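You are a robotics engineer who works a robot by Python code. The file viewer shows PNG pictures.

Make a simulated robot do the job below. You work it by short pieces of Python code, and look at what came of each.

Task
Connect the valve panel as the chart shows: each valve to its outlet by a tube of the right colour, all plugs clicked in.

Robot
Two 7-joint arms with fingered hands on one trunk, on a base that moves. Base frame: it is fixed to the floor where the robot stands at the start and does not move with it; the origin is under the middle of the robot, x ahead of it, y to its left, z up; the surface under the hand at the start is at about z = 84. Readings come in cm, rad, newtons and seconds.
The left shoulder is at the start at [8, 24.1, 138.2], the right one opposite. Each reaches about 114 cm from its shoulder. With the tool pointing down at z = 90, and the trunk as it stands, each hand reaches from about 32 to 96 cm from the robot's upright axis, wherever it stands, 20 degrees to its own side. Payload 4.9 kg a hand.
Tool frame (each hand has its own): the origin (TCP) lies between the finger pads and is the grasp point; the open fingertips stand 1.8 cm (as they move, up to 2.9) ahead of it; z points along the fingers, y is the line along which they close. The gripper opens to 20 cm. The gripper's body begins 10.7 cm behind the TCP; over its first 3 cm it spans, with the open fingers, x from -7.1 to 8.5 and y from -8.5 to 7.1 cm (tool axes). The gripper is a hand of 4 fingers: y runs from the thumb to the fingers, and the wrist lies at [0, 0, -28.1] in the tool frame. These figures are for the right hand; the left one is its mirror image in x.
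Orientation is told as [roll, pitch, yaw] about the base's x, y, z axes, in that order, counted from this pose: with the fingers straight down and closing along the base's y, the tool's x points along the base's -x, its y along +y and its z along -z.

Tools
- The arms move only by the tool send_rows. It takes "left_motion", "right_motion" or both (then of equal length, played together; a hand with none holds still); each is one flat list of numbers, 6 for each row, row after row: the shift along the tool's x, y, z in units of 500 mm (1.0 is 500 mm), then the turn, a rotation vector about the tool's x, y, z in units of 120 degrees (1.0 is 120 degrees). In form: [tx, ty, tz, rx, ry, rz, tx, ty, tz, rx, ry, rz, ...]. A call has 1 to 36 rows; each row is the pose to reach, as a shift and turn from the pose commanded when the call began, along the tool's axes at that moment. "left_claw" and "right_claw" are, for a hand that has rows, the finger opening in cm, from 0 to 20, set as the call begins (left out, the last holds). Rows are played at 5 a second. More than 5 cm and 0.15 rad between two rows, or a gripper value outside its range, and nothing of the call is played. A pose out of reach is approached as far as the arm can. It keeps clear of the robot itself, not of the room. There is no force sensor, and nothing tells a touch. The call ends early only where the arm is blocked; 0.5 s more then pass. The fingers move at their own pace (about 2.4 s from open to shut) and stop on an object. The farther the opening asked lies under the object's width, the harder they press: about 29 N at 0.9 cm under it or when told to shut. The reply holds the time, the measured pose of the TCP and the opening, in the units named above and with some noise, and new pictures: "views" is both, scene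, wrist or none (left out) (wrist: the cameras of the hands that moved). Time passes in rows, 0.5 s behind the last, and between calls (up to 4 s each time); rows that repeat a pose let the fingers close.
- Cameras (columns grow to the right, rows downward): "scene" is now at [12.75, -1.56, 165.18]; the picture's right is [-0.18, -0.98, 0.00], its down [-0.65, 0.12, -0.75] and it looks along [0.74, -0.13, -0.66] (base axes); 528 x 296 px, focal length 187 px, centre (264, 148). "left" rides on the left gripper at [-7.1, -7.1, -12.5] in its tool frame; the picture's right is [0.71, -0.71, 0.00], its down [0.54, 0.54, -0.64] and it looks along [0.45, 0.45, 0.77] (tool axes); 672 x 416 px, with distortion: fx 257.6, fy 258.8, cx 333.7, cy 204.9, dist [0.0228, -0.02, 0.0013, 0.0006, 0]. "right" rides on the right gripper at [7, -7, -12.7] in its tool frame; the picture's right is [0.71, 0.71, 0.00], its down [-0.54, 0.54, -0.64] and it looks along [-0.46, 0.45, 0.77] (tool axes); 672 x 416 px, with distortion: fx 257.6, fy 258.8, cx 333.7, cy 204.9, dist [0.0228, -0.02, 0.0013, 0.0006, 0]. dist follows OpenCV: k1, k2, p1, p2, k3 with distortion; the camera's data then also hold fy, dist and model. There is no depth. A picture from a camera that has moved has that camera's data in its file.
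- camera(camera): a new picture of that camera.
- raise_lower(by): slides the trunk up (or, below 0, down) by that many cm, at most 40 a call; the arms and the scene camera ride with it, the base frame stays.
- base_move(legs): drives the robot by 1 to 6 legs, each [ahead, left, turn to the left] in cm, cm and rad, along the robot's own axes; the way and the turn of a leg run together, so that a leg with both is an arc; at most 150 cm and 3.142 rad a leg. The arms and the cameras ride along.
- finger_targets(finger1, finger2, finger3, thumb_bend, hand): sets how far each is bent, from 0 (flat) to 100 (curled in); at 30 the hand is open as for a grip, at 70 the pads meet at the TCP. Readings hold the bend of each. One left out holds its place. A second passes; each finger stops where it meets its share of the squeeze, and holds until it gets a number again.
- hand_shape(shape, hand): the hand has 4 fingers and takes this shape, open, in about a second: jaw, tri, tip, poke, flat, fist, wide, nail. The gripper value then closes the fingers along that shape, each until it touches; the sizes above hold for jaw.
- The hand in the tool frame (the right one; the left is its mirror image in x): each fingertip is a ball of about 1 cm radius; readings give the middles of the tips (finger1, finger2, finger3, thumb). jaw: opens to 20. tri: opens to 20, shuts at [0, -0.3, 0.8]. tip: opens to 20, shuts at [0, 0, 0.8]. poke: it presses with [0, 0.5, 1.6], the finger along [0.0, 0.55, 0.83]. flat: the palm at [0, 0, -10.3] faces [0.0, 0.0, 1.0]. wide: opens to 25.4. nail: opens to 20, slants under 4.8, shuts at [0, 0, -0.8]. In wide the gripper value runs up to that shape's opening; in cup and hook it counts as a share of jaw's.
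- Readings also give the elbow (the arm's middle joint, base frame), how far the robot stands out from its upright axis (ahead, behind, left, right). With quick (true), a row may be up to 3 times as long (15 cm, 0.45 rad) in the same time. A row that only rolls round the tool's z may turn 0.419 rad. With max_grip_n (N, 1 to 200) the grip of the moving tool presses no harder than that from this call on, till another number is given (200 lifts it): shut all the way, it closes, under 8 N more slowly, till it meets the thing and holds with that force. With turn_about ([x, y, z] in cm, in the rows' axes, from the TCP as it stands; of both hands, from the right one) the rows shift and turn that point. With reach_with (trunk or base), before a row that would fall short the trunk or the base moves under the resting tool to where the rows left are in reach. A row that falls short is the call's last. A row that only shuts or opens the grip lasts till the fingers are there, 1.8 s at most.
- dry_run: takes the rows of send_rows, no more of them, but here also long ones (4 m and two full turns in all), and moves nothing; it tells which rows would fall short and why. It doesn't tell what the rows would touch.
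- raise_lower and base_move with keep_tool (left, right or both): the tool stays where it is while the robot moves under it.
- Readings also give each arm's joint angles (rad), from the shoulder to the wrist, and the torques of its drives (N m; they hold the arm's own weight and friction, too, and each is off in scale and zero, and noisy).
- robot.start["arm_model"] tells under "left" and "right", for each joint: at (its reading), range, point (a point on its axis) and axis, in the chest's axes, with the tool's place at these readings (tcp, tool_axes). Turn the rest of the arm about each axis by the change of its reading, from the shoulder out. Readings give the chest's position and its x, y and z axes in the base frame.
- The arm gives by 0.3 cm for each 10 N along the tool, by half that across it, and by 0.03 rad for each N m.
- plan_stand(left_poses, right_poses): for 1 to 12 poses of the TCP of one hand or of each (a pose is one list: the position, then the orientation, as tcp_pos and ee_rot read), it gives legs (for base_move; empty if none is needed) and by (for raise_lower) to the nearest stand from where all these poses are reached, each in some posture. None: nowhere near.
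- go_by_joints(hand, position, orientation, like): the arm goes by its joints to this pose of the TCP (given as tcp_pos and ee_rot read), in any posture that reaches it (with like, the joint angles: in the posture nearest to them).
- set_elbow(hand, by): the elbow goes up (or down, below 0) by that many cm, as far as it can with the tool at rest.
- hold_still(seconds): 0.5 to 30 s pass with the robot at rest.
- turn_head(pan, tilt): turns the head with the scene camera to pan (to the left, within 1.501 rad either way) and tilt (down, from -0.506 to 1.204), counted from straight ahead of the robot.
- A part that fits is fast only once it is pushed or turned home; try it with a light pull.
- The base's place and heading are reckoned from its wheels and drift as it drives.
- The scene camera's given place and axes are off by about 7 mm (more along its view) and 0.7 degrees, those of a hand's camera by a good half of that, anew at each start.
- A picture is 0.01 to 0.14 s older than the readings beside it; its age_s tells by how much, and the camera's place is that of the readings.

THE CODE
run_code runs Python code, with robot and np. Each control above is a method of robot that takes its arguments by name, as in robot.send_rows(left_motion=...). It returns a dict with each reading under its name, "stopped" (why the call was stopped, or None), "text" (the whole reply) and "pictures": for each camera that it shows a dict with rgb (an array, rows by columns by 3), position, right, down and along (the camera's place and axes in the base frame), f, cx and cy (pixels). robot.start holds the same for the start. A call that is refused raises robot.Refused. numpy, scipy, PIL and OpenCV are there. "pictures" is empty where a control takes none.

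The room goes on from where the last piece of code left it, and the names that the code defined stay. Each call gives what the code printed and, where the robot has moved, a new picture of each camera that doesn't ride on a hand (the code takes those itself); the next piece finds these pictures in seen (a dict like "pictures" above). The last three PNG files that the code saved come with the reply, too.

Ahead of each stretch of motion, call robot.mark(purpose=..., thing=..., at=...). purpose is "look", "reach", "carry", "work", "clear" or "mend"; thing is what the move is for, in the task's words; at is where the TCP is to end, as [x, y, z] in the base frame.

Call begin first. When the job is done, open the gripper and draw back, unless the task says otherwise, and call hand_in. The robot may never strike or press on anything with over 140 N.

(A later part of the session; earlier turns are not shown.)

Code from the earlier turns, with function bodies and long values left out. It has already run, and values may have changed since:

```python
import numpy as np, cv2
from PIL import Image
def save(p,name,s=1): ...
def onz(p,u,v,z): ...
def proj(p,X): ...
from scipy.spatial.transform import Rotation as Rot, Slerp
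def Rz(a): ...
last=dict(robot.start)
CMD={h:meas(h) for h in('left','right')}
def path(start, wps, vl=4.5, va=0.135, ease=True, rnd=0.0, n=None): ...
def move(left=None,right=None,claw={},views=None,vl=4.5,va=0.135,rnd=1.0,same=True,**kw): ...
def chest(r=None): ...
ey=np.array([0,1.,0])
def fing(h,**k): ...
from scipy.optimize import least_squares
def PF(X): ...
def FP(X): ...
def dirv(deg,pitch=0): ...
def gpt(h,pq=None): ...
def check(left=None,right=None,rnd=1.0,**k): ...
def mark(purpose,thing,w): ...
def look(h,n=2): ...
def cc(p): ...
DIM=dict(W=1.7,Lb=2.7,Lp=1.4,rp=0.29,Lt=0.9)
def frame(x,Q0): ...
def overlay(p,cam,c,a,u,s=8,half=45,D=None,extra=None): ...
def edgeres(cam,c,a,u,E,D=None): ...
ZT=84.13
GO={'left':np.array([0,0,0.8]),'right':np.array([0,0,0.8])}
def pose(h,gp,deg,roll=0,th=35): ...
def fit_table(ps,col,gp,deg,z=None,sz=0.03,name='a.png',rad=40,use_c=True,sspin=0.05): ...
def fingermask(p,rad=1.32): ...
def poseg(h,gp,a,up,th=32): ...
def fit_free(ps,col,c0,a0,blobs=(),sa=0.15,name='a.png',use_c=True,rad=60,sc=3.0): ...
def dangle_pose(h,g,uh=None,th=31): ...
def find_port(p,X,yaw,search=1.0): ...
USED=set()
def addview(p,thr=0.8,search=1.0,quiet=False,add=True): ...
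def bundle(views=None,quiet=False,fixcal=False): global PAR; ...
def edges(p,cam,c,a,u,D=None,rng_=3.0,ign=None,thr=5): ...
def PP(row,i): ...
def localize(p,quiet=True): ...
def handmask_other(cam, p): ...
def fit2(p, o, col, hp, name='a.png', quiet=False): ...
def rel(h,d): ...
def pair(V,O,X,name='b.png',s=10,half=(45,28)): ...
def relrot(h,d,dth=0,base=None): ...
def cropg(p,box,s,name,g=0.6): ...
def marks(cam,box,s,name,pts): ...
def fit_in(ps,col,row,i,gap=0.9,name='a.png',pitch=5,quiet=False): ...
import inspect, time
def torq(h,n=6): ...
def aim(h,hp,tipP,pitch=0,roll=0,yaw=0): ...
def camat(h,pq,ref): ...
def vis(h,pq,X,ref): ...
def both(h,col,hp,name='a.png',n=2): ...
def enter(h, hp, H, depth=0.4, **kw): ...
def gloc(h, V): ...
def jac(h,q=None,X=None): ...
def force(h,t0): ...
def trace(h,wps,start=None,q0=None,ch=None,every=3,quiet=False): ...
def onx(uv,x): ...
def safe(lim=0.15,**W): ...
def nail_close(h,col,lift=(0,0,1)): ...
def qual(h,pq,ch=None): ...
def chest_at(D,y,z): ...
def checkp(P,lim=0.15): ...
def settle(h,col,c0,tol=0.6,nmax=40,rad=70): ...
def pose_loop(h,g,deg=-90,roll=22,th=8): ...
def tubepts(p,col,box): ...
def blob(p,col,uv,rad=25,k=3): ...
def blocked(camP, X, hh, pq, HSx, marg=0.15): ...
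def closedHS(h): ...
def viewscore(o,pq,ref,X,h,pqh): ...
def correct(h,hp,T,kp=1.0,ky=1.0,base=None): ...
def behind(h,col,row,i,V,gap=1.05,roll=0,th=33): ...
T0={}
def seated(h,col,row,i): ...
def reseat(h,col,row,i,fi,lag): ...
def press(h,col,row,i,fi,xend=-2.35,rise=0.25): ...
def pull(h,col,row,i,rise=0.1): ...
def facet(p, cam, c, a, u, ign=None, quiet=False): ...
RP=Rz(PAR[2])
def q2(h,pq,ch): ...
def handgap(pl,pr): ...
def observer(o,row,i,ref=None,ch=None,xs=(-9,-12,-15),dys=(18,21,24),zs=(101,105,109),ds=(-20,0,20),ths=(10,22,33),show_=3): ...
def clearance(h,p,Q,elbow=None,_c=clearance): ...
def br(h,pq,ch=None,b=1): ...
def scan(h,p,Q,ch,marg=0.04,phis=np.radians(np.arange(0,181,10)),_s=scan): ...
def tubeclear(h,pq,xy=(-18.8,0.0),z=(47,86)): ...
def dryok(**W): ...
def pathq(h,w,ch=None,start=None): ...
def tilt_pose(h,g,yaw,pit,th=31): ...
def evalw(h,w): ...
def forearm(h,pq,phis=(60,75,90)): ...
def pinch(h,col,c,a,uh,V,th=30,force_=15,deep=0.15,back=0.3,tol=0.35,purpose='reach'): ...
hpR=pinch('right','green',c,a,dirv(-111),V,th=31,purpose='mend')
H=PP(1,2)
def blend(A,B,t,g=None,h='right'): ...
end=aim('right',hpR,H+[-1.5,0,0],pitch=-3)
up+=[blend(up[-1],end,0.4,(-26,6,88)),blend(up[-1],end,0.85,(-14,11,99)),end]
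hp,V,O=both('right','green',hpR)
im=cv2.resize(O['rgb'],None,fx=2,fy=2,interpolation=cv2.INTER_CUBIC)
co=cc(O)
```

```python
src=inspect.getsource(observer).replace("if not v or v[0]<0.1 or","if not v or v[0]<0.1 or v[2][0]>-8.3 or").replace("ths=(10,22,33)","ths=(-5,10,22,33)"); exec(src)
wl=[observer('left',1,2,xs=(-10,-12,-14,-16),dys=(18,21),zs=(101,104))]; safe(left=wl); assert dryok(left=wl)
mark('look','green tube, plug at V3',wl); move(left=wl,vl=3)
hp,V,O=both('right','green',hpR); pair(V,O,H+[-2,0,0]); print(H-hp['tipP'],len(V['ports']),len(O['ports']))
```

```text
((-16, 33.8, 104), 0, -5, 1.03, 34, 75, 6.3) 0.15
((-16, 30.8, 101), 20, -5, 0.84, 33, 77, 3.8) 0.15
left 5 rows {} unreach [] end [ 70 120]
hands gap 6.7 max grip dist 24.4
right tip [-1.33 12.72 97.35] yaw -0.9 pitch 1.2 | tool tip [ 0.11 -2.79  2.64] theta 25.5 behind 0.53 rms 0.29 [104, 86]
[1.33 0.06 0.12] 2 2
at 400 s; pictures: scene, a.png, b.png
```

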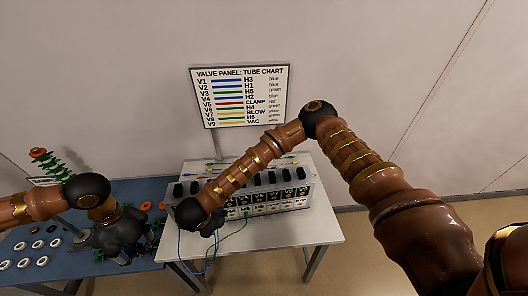

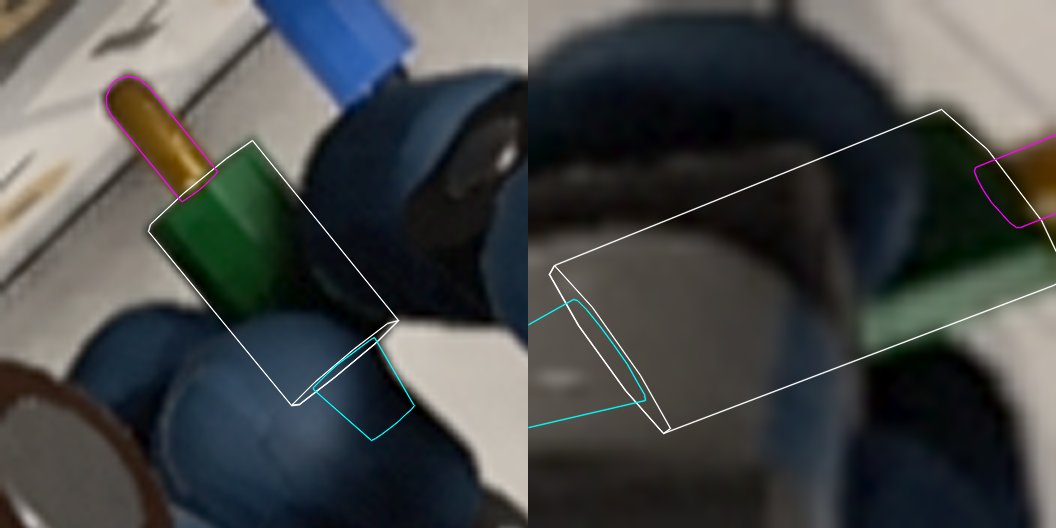

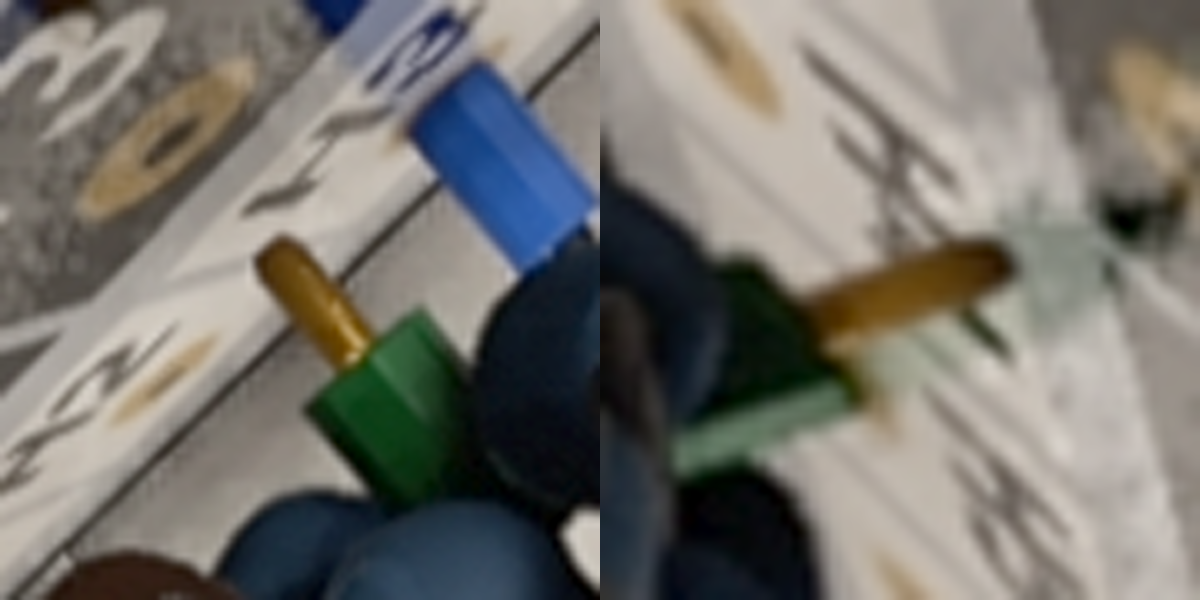

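```python
hm=fit2(V,None,'green',hpR,name=None,quiet=True); print(O['ports'] and [(k[0],k[1],round(k[3],2),k[4].round(2)) for k in O['ports']])
if np.linalg.norm((hm['tipP']-hp['tipP'])[1:])<0.3:
    hp['tipP']=0.7*hp['tipP']+0.3*hm['tipP']
    rest=enter('right',hp,H,0.6)
    V=look('right');O=look('left'); fi=fit_in([V,O],'green',1,2,gap=0.95,pitch=0); pair(V,O,H+[-1.5,0,0]); print(last['right_fingertips'],gpt('right'),gpt('right',CMD['right']))
```

```text
right tip [-1.32 12.74 97.33] yaw -0.5 pitch 2.0 | tool tip [ 0.09 -2.79  2.67] theta 24.7 behind 0.53 rms 0.16 [107]
[(0, 0, 0.89, array([0.  , 0.22, 0.38])), (1, 1, 0.87, array([-0.  ,  0.28,  0.25]))]
gap 1.08 yaw -0.8 pitch 3.0 rear [-3.58 12.84 97.27] grip pt [-2.84 12.88 97.97] rms 0.22 [28, 20] shift [ 0.01 -0.   -0.07]
[[1.62, 0.14, 1.16], [0.09, -0.51, -1.51], [-1.47, 0.15, 1.08], [-0.07, 3.42, -5.29]] [-2.7  12.87 97.93] [-2.81 12.82 98.2 ]
at 401 s; pictures: scene, a.png, b.png
```

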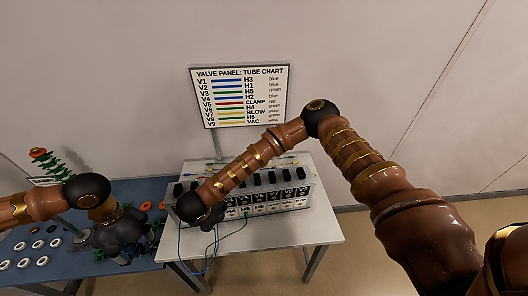

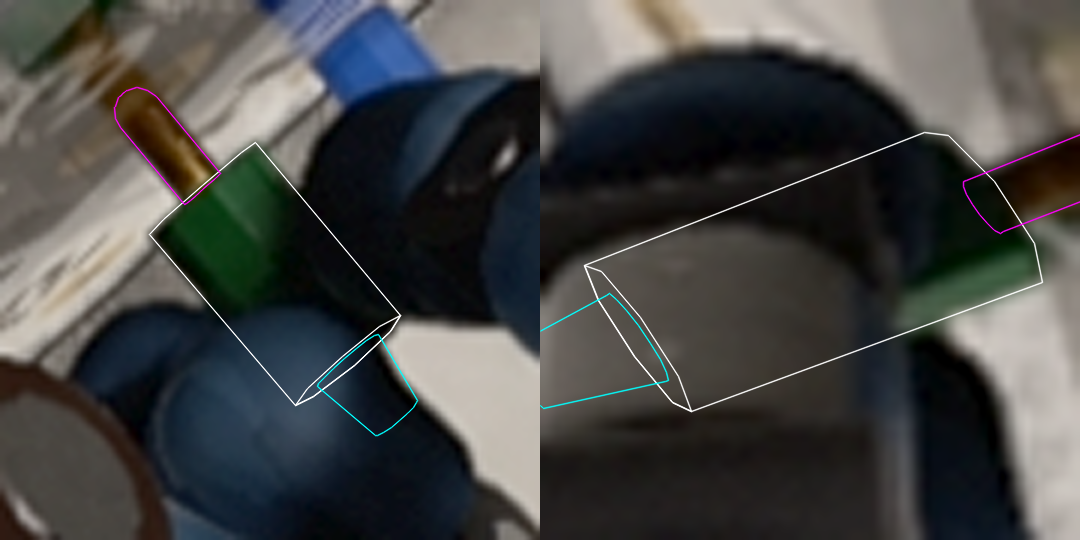

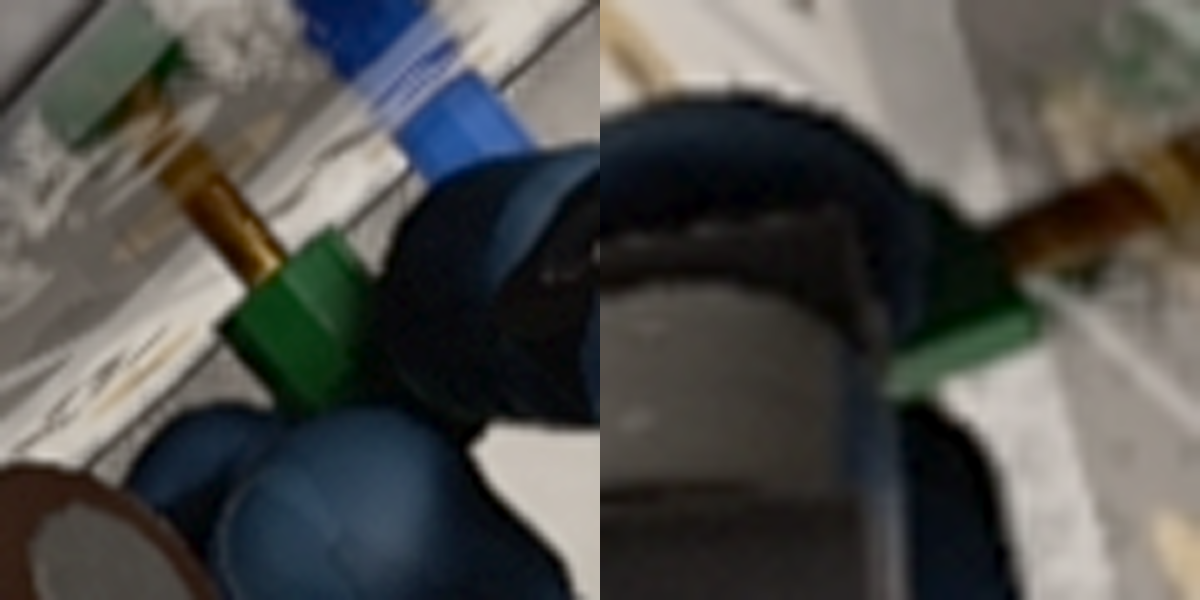

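```python
move(right=[rel('right',[0.35,0,0])],vl=0.35); V=look('right')
def behind(h,col,row,i,V,gap=1.05,roll=0,th=33):
    H=PP(row,i); oh='right' if h=='left' else 'left'; g=gloc(h,V); off=0.5*(gpt(h)-g+PF(V['tool'][0]+V['tool'][1]@GO[h])-g)
    w=[pose(h,H+[-(gap+2.5+0.95),0,-0.25]+off,0,roll,th)]; safe(**{h:w})
    mark('work',col+' tube, plug in its port',w); fing(h,finger1=65,finger3=65); move(**{h:w},vl=1.0,va=0.06,max_grip_n=30)
    V=look(h);O=look(oh); fi=fit_in([V,O],col,row,i,gap=gap,pitch=3); pair(V,O,H+[-2,0,0]); return fi,V,O
fi,V,O=behind('right','green',1,2,V,gap=1.0)
```

```text
right off by [ 0.11 -0.24 -0.2 ] [0. 0. 0.]
right 1 rows {'panel': 3.3, 'valves': 5.7} unreach [] end [ 30 120]
hands gap 6.4 max grip dist 24.8
right [65.0, 81.0, 65.0, 100.0] [[2.17, -0.01, 0.94], [0.03, -0.54, -1.54], [-2.23, -0.02, 0.8], [0.0, 3.33, -5.35]] 5.83
right off by [-0.08 -0.15 -0.27] [0. 0. 0.]
gap 1.09 yaw -0.6 pitch 9.4 rear [-3.54 12.82 96.86] grip pt [-4.35 12.67 97.08] rms 0.29 [74, 62] shift [-0.01  0.02 -0.  ]
at 406 s; pictures: scene, a.png, b.png
```

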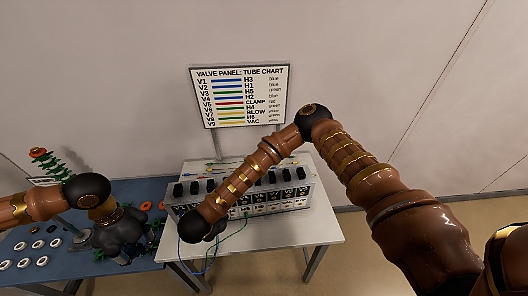

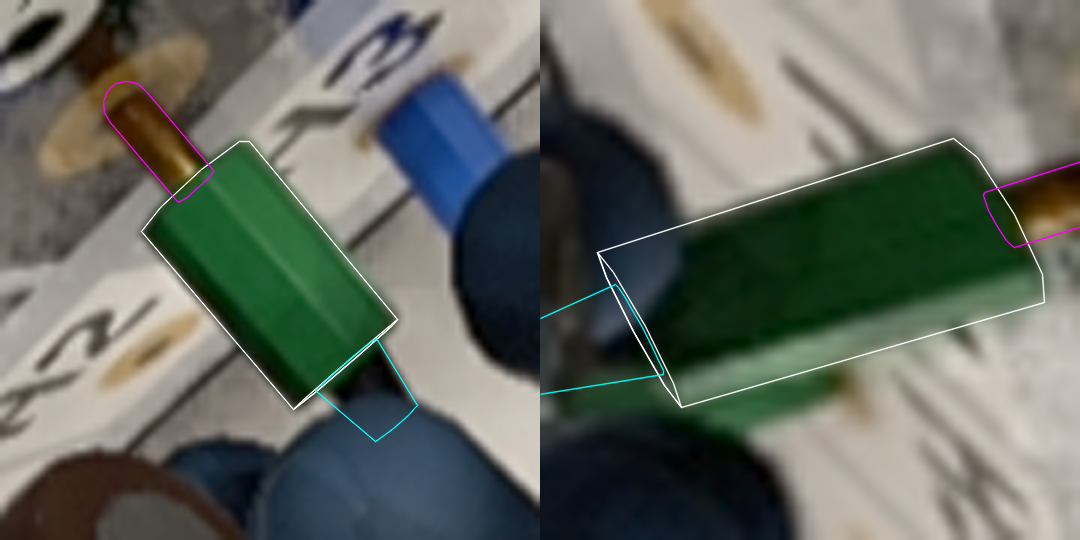

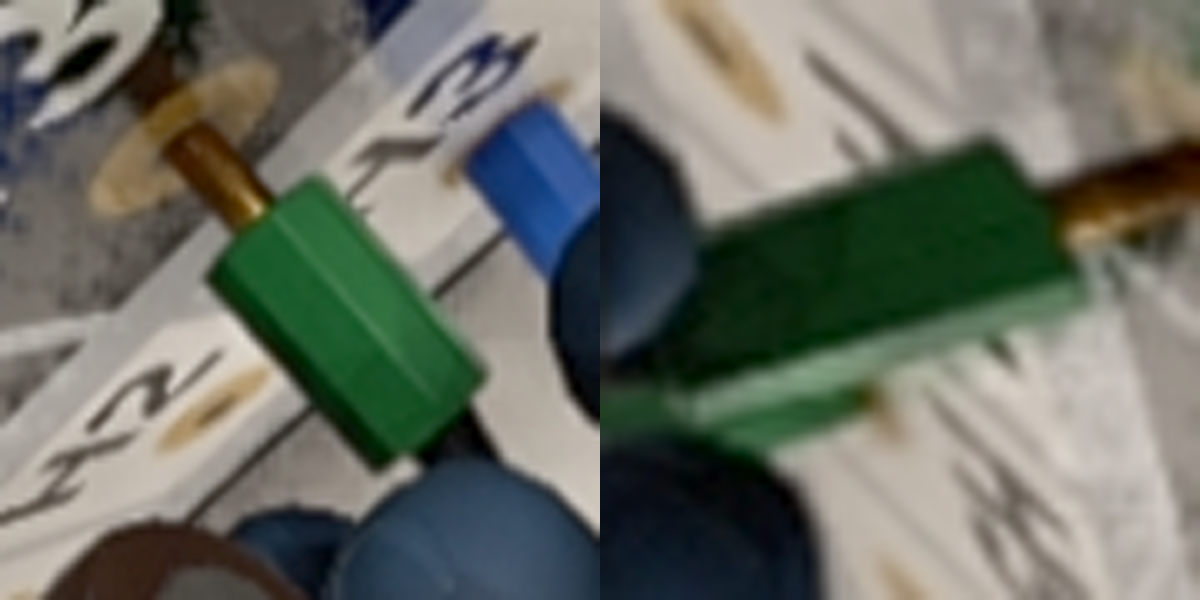

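```python
def press(h,col,row,i,fi,xend=-2.35,rise=0.12):
    H=PP(row,i); g=fi['gp'].copy(); b=fi['rear']-fi['a']*0.92
    if np.linalg.norm(b-g)>0.2: move(**{h:[rel(h,b-g)]},max_grip_n=30); g=b
    fing(h,finger1=72,finger3=72); T0[h]=np.array(last[h+'_joint torques']); e=H-g
    w=[rel(h,[0.18,e[1]*0.6,e[2]*0.6]),rel(h,[0.38,e[1],e[2]]),rel(h,[xend-g[0],e[1],e[2]+rise])]
    mark('work',col+' tube, plug in its port',w); move(**{h:w},vl=0.33,max_grip_n=30,rnd=0.4)
    return seated(h,col,row,i)
fi,V,O=press('right','green',1,2,fi)
```

```text
right [70.0, 81.0, 70.0, 100.0] [[1.04, -0.01, 0.84], [0.03, -0.63, -1.59], [-1.06, -0.06, 0.83], [0.0, 3.33, -5.35]] 5.44
right off by [-0.39  0.41 -0.19] [0.01 0.01 0.  ]
force [14.6  0.2  1.4] [1.05, 0.36, 0.7] [-1.02, 0.18, 0.74]
gap 0.03 yaw -0.3 pitch -0.3 rear [-2.53 12.81 97.46] grip pt [-3.1  12.82 97.56] rms 0.23 [62, 59] shift [-0.01 -0.01 -0.05]
at 410 s; pictures: scene, a.png, b.png
```

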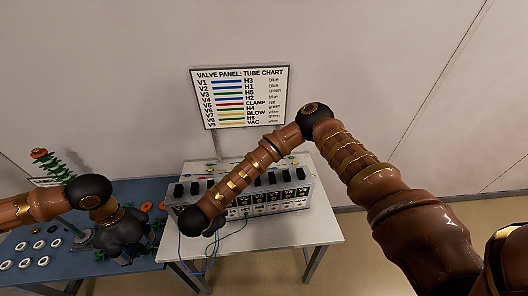

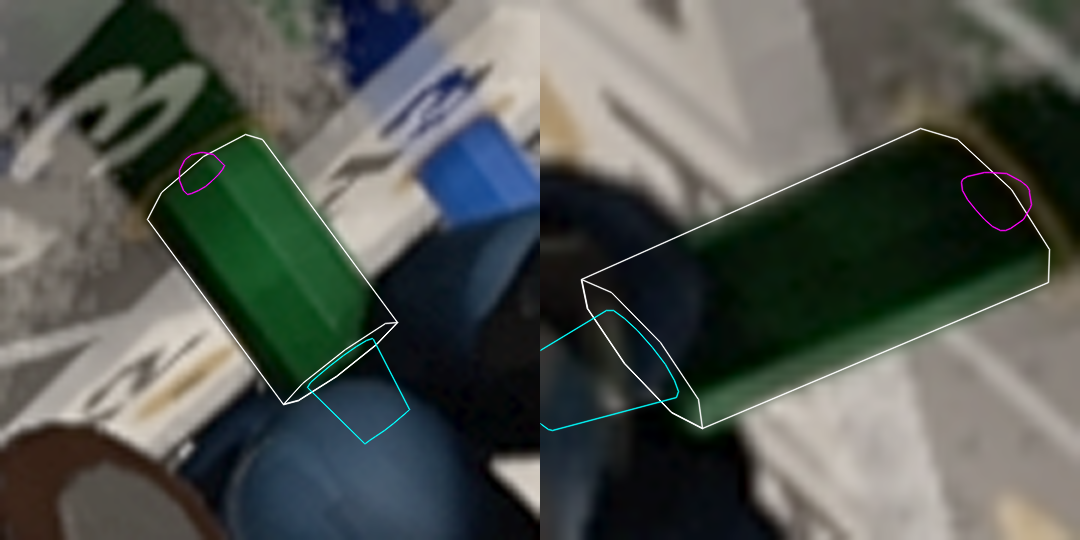

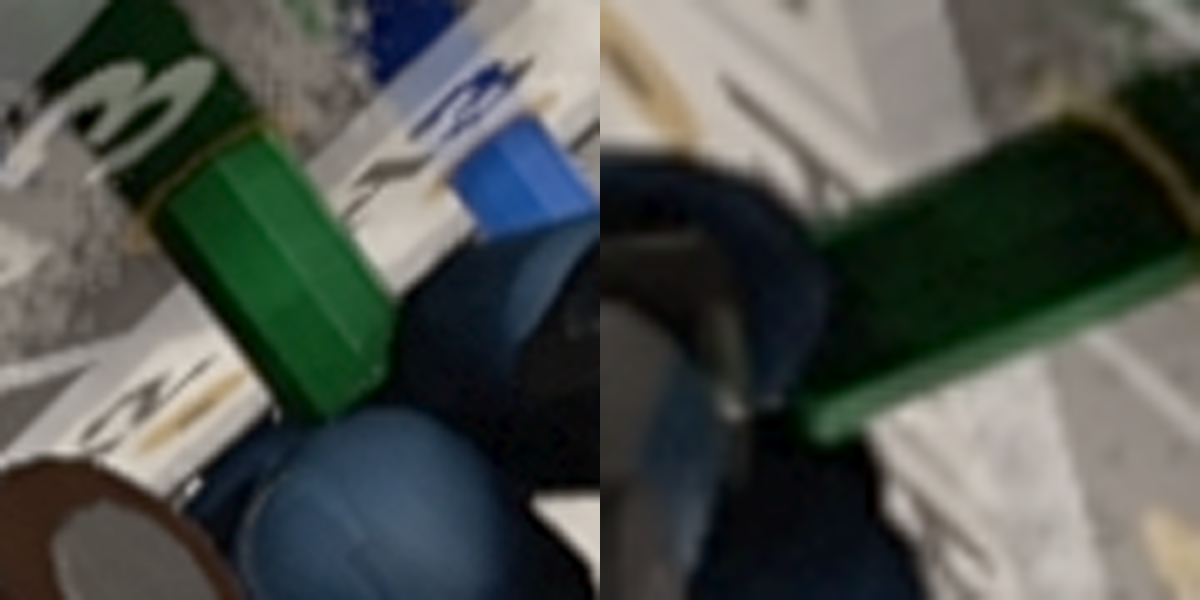

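```python
def pull(h,col,row,i,rise=0.12):
    oh='right' if h=='left' else 'left'; H=PP(row,i)
    move(**{h:[rel(h,[-1.5,0,-rise])]},vl=0.5)
    V=look(h);O=look(oh); fi=fit_in([V,O],col,row,i,gap=0.05,pitch=0); pair(V,O,H+[-1.5,0,0]); print('tips',last[h+'_fingertips'][0],last[h+'_fingertips'][2])
    if fi['gap']<0.16: USED.add((row,i))
    return fi,V,O
fi,V,O=pull('right','green',1,2)
def top_pose(h,g,d=30,p=0,th=30):
    s=1 if h=='right' else -1; return poseg(h,g,dirv(s*d,p),Rz(np.radians(s*d))@(-s*ey),th)
print('top',[[round(float(q2('right',top_pose('right',g,d),chest())),2) for d in(-90,-60,-30,0,30)] for g in((24,-30,128),(22,-15,140),(20,-10,161),(8,-10,161),(-4,-12,161),(-8,-12,152))])
print('left pinch',[[round(float(q2('left',dangle_pose('left',g,uh=dirv(d)),chest())),2) for d in(68,90,112)] for g in((-10,-15,112),(-14,-15,103),(-10,-5,112))])
wr=[rel('right',[-1,0,5]),pose('right',(-3,0,116),-25,0,25),pose('right',(20,-20,116),-75,0,20),pose('right',(25,-24,92),-92,0,20)]
print(pathq('right',wr)); check(right=wr)
```

```text
right off by [ 0.14 -0.06 -0.31] [ 0.  0. -0.]
gap 0.04 yaw 0.2 pitch -2.6 rear [-2.54 12.77 97.58] grip pt [-3.92 12.78 97.29] rms 0.20 [69, 62] shift [-0.03 -0.03  0.  ]
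tips [1.12, -0.63, 0.68] [-1.03, -0.7, 0.71]
top [[0.49, 0.38, 0.57, 0.41, 0.13], [0.23, 0.28, 0.37, 0.74, 0.34], [0.07, 0.38, 0.42, 0.75, 0.55], [0.0, 0.12, 0.14, 0.42, 0.56], [0.0, 0.0, 0.0, 0.16, 0.51], [0.0, 0.0, 0.0, 0.0, 0.35]]
left pinch [[0.57, 0.31, 0.12], [0.56, 0.32, 0.16], [0.5, 0.25, 0.04]]
[0.44, 0.4, 0.37, 0.34, 0.32, 0.31, 0.31, 0.31, 0.31, 0.32, 0.32, 0.32, 0.32, 0.35, 0.39, 0.43, 0.46, 0.51, 0.53]
right 19 rows {'panel': 3.3, 'valves': 4.7, 'chart': 5.2, 'posts': 4.3} unreach [] end [ 30 120]
hands gap 6.6 max grip dist 71.6
at 411 s; pictures: scene, a.png, b.png
```

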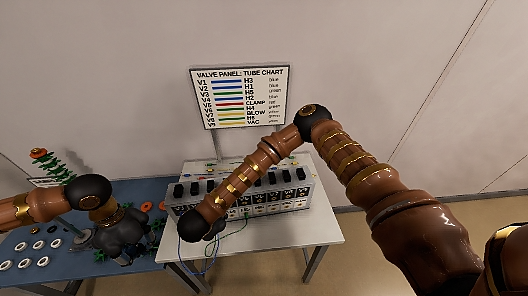

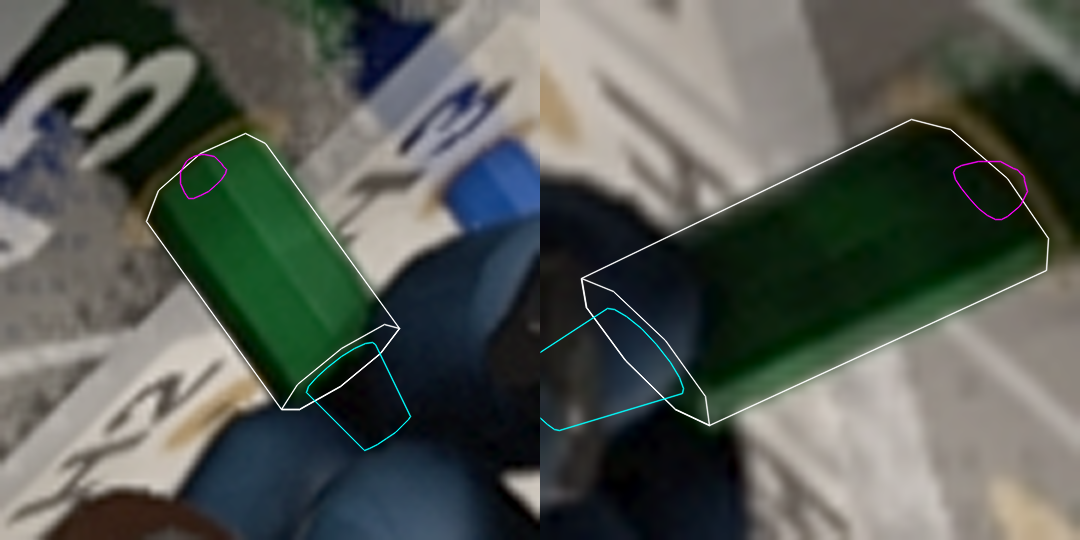

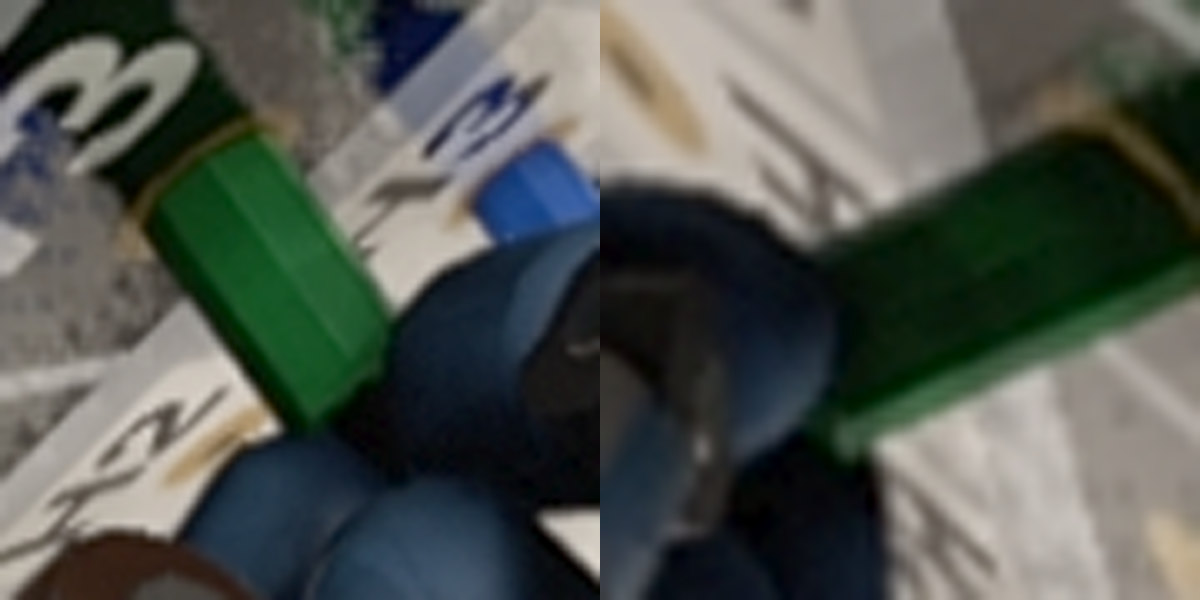

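```python
def resync(h,n=6):
    T=[look(h,1)['tool'] for _ in range(n)]; p=np.mean([t[0] for t in T],0); Q=Rot.from_matrix([t[1] for t in T]).mean().as_matrix()
    print('resync',h,((p-CMD[h][0])@RP).round(2),np.degrees(Rot.from_matrix(Q@CMD[h][1].T).as_rotvec()).round(1)); CMD[h]=(p,Q)
mark('clear','green tube, plug in V3',wr[:1]); fing('right',finger1=67,finger3=67)
wr=[rel('right',[-1,0,5]),pose('right',(-3,0,116),-25,0,25),pose('right',(20,-20,116),-75,0,20),pose('right',(25,-23.5,90),-92,0,20)]
safe(right=wr); assert dryok(right=wr); mark('reach','red tube, right plug',wr); move(right=wr); resync('right')
V=look('right',3); save(V,'b.png',2); c,deg=fit_table([V],'red',(24.9,-28.2,84.8),-94)
```

```text
right [67.0, 80.0, 67.0, 100.0] [[1.77, 0.05, 0.76], [0.1, -0.51, -1.59], [-1.83, 0.0, 0.8], [0.0, 3.33, -5.35]] 5.68
right 19 rows {'panel': 3.3, 'valves': 4.7, 'table': 4.9, 'chart': 5.8, 'posts': 4.1} unreach [] end [ 30 120]
hands gap 6.6 max grip dist 71.6
resync right [ 0.04  0.06 -0.21] [0.1 0.4 0. ]
red [ 24.83 -27.96  84.84] yaw -93.8 pitch/spin [-0.2  6.5] rms px 0.24 n 129
at 417 s; pictures: scene, b.png, a.png
```

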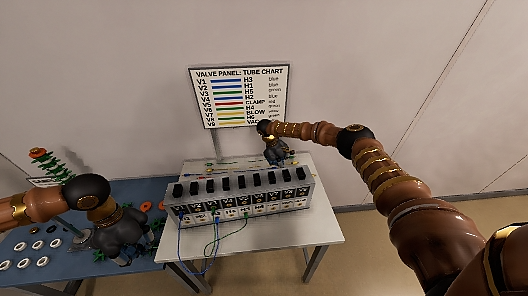

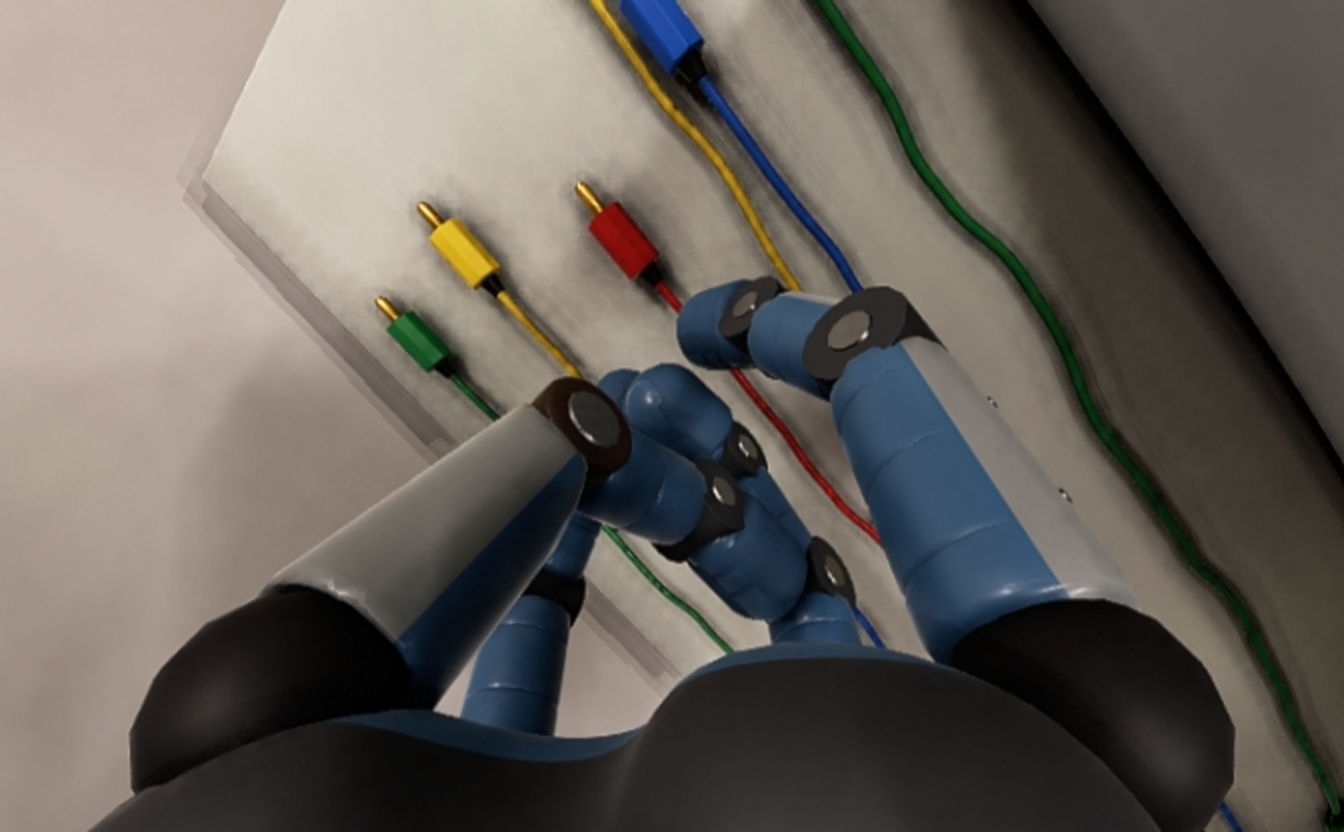

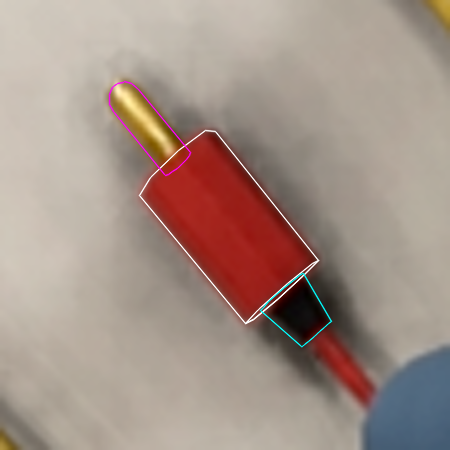

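```python
cam=cc(V); E=[PF(onz(cam,*uv,ZT)) for uv in((143,0.5),(122,45),(102,89))]; print(ZT,np.round(E,2))
Va=V; a=dirv(deg); gF=c-a*(1.25+1.5)
fing('right',finger1=69.2,finger3=69.2)
w=[pose('right',[gF[0],gF[1],86.4],deg,0,20)]; safe(right=w); mark('reach','red tube, right plug',[pose('right',[gF[0],gF[1],85.3],deg,0,20)]); move(right=w,vl=2)
V=look('right',3); c,deg=fit_table([Va,V],'red',c,deg,sz=0.5,use_c=False); cropg(V,(250,100,420,240),6,'b.png')
```

```text
84.13 [[ 28.49 -43.9   84.13]
 [ 32.91 -44.19  84.13]
 [ 38.12 -44.52  84.13]]
right [69.0, 81.0, 69.0, 100.0] [[1.18, -0.02, 0.82], [0.1, -0.71, -1.6], [-1.29, -0.02, 0.86], [0.0, 3.33, -5.35]] 5.57
right 1 rows {'panel': 5.4, 'table': 1.3, 'posts': 4.3} unreach [] end [ 30 120]
hands gap 51.0 max grip dist 73.7
red [ 25.19 -28.26  83.62] yaw -94.3 pitch/spin [ 0.5 -0.9] rms px 0.51 n 255
at 419 s; pictures: scene, a.png, b.png
```

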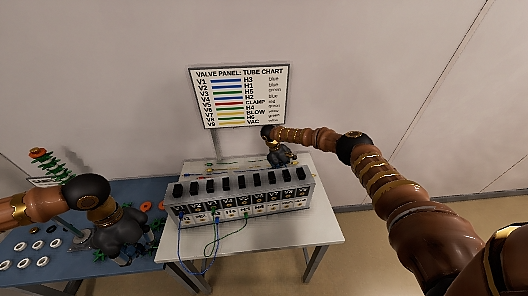

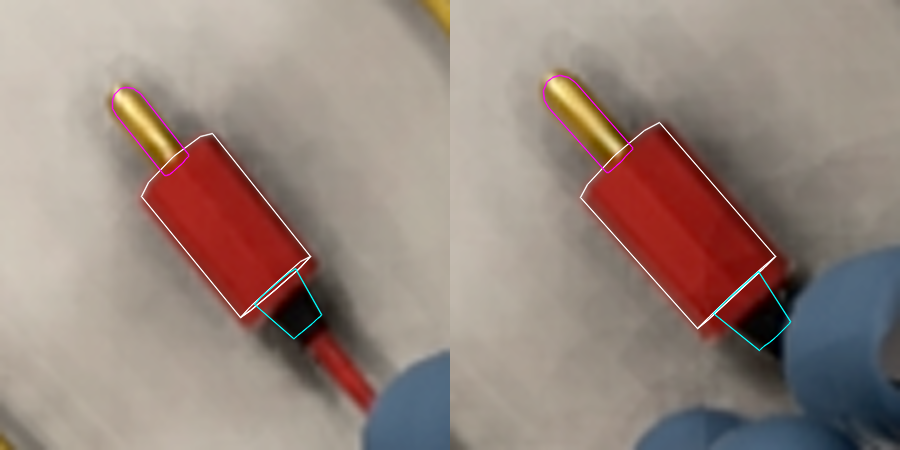

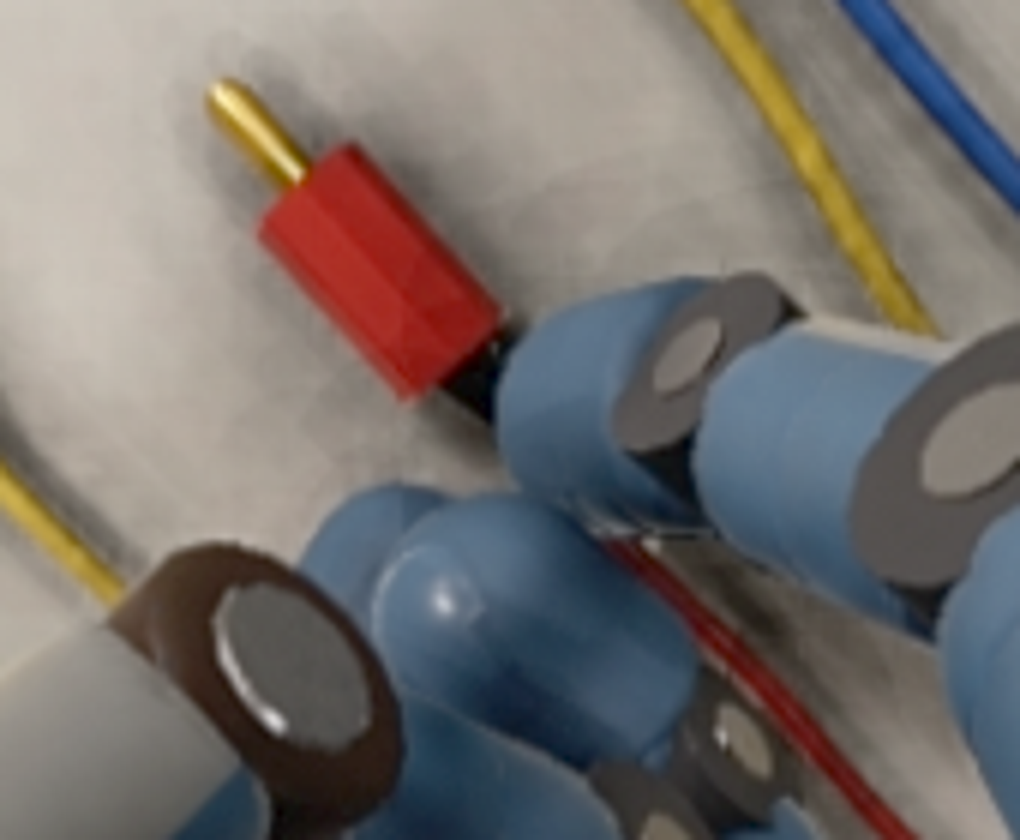

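```python
def fit_dim(ps,col,c0,deg,z=84.85,sz=0.3,name='a.png'):
    cams=[cc(p) for p in ps]; igs=[fingermask(p) for p in ps]; Q0=RP; x=np.r_[FP([c0[0],c0[1],z]),np.radians(deg),0,0,1.43,2.5,1.45,0,0,0]; xs=[.1,.1,.1,.05,.05,.1,.05,.05,.05,.1,.1,.1]
    D=lambda x:dict(DIM,W=x[6],Lb=x[7],Lp=x[8]); cs=lambda x:[dict(c,position=c['position']+x[9:12]*(k>0)) for k,c in enumerate(cams)]
    pr=lambda x:np.r_[(x[2]-z)/sz,x[4]/0.02,x[5]/0.08,x[9:12]/0.06]
    for rg in(3.5,2.5,1.75,1.5):
        Es=[edges(p,cam,x[:3],*frame(x,Q0),D(x),rg,ign=ig) for p,cam,ig in zip(ps,cs(x),igs)]
        s=least_squares(lambda x:np.concatenate([edgeres(cam,x[:3],*frame(x,Q0),E,D(x))/0.7 for cam,E in zip(cs(x),Es)]+[pr(x)]),x,x_scale=xs,loss='soft_l1',max_nfev=25); x=s.x
    Image.fromarray(np.hstack([overlay(p,cam,x[:3],*frame(x,Q0),D=D(x),s=6) for p,cam in zip(ps,cs(x))])).save(name); sd=np.sqrt(np.diag(np.linalg.pinv(s.jac.T@s.jac)))
    print(col,PF(x[:3]),np.degrees(x[3:6]).round(1),'dims',x[6:9].round(2),'shift',x[9:].round(2),'rms %.2f'%(0.7*np.sqrt(np.mean(s.fun**2))),'sd',sd[[2,6,7]].round(2)); return PF(x[:3]),np.degrees(x[3])
c,deg=fit_dim([Va,V],'red',(24.83,-27.96),-94)
fit_dim([Va,V],'yellow',(30.4,-32.3),-94,name='b.png')
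```

```text
red [ 25.18 -28.1   83.77] [-93.9   0.1   6.7] dims [1.5  2.69 1.51] shift [ 0.04 -0.06 -0.01] rms 0.26 sd [0.39 0.03 0.06]
yellow [ 30.56 -32.63  84.58] [-92.9  -0.6   3.3] dims [1.42 2.49 1.47] shift [ 0.12 -0.05  0.02] rms 0.18 sd [0.3  0.03 0.05]
at 419 s; pictures: a.png, b.png
```

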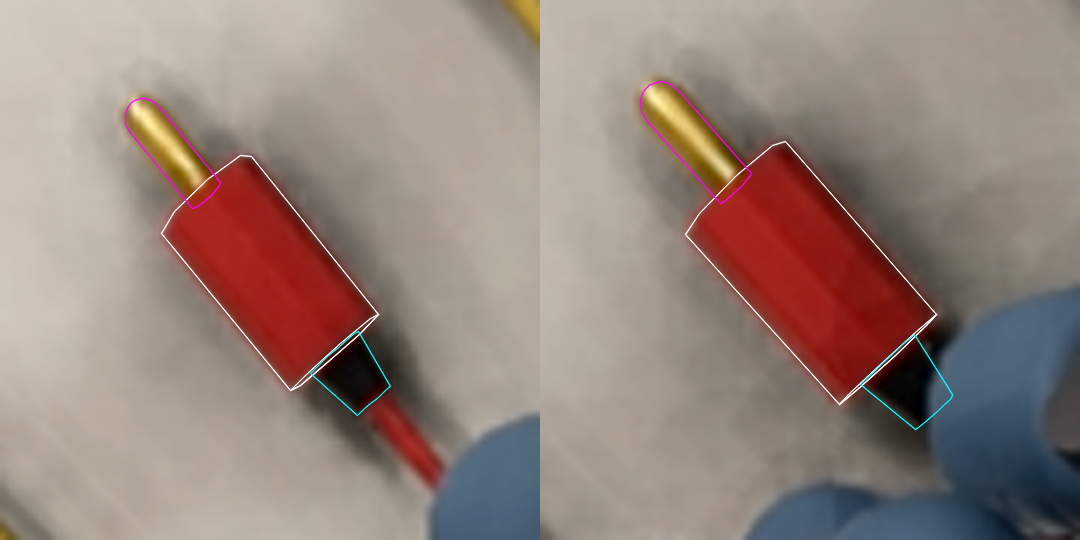

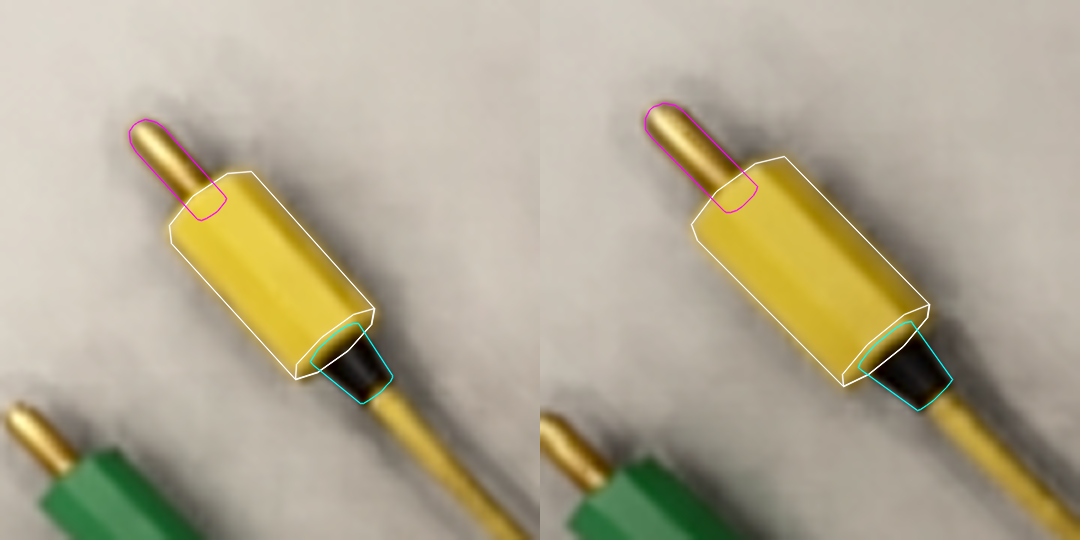

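```python
c,deg=fit_table([V],'red',(24.9,-28,84.7),-94,z=84.72,use_c=False)
def yedge(x): return -43.85-0.064*(x-28.5)+0.0
a=dirv(deg); gF=c-a*2.6; d=(CMD['right'][0]-V['tool'][0])@RP; print(d)
fing('right',finger1=69.8,finger3=69.8); t0=np.array(last['right_joint torques'])
w=[pose('right',[gF[0],gF[1],85.2],deg,0,20),pose('right',[gF[0]+a[0]*4,gF[1]+a[1]*4,85.2],deg,0,20)]
mark('work','red tube, slide its plug over the edge',[pose('right',[24,-43.5,85.2],deg,0,20)]); move(right=w,vl=1.0,rnd=0.3)
print(force('right',t0),gpt('right'),last['right_fingertips']); V=look('right',3); c2,deg2=fit_table([V],'red',c+a*3.5,deg,z=84.72); cropg(V,(250,100,420,240),6,'b.png'); print((c2-gpt('right',V['tool'])))
```

```text
red [ 24.73 -28.02  84.72] yaw -93.9 pitch/spin [-0.1  0.3] rms px 0.36 n 151
[ 0.05 -0.07  0.04]
right [69.0, 81.0, 69.0, 100.0] [[1.18, -0.02, 0.82], [0.1, -0.71, -1.6], [-1.29, -0.02, 0.86], [0.0, 3.33, -5.35]] 5.63
[ 0.4 -1.1 -3.6] [ 24.81 -29.33  85.24] [[1.34, -0.14, 0.85], [-0.01, -0.55, -1.53], [-1.36, -0.1, 0.75], [0.0, 3.33, -5.35]]
red [ 24.63 -31.32  84.72] yaw -90.6 pitch/spin [-0.3 -0.2] rms px 0.25 n 150
[-0.13 -2.16 -0.55]
at 422 s; pictures: scene, a.png, b.png
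```

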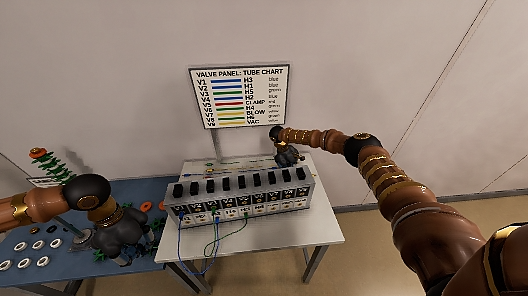

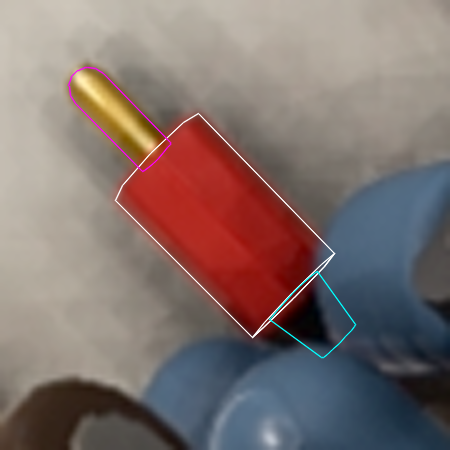

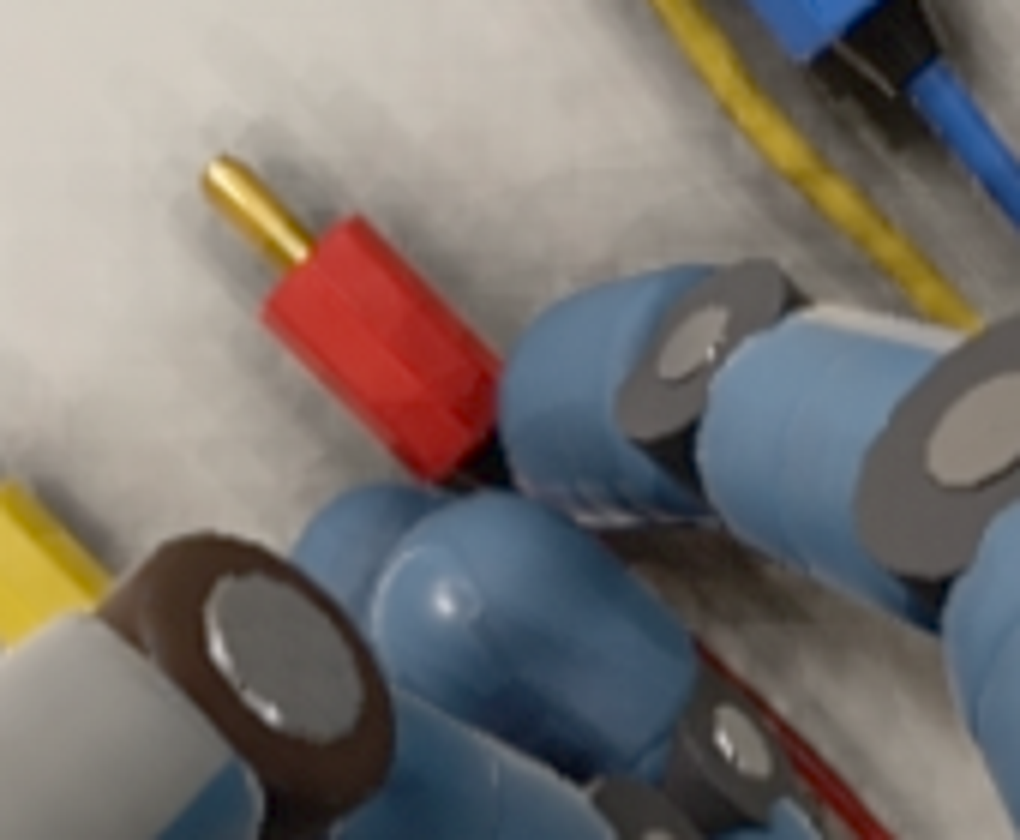

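```python
g=gpt('right',CMD['right']); s=(yedge(23.8)+0.15-g[1])/a[1]; w=[rel('right',a*s+[0,0,0.03])]; safe(right=w); move(right=w,vl=1.8)
Va=look('right',3); fing('right',finger1=63,finger3=63); V=look('right',3); g=gpt('right',V['tool']); print(g); cropg(V,(250,100,420,240),6,'b.png'); cropg(Va,(250,100,420,240),6,'c.png')
cp,ap,up_=fit_free([V],'red',g+a*2.1+[0,0,-0.9],dirv(deg,-15),sa=0.3,sc=0.6)
```

```text
right 5 rows {'panel': 5.2, 'table': 0.1} unreach [] end [ 30 120]
hands gap 55.6 max grip dist 88.5
right [63.0, 81.0, 61.0, 100.0] [[2.76, -0.09, 0.76], [0.1, -0.53, -1.6], [-3.27, -0.11, 0.52], [0.0, 3.33, -5.35]] 6.0
[ 23.71 -43.42  85.26]
red [ 23.51 -45.6   84.27] a [-0.02 -0.98 -0.18] u [-0.81 -0.09  0.57] rms 0.07 n 148 sd [0.03 0.04 0.11] [0.2 1.3 3.6]
at 427 s; pictures: scene, b.png, c.png, a.png
```

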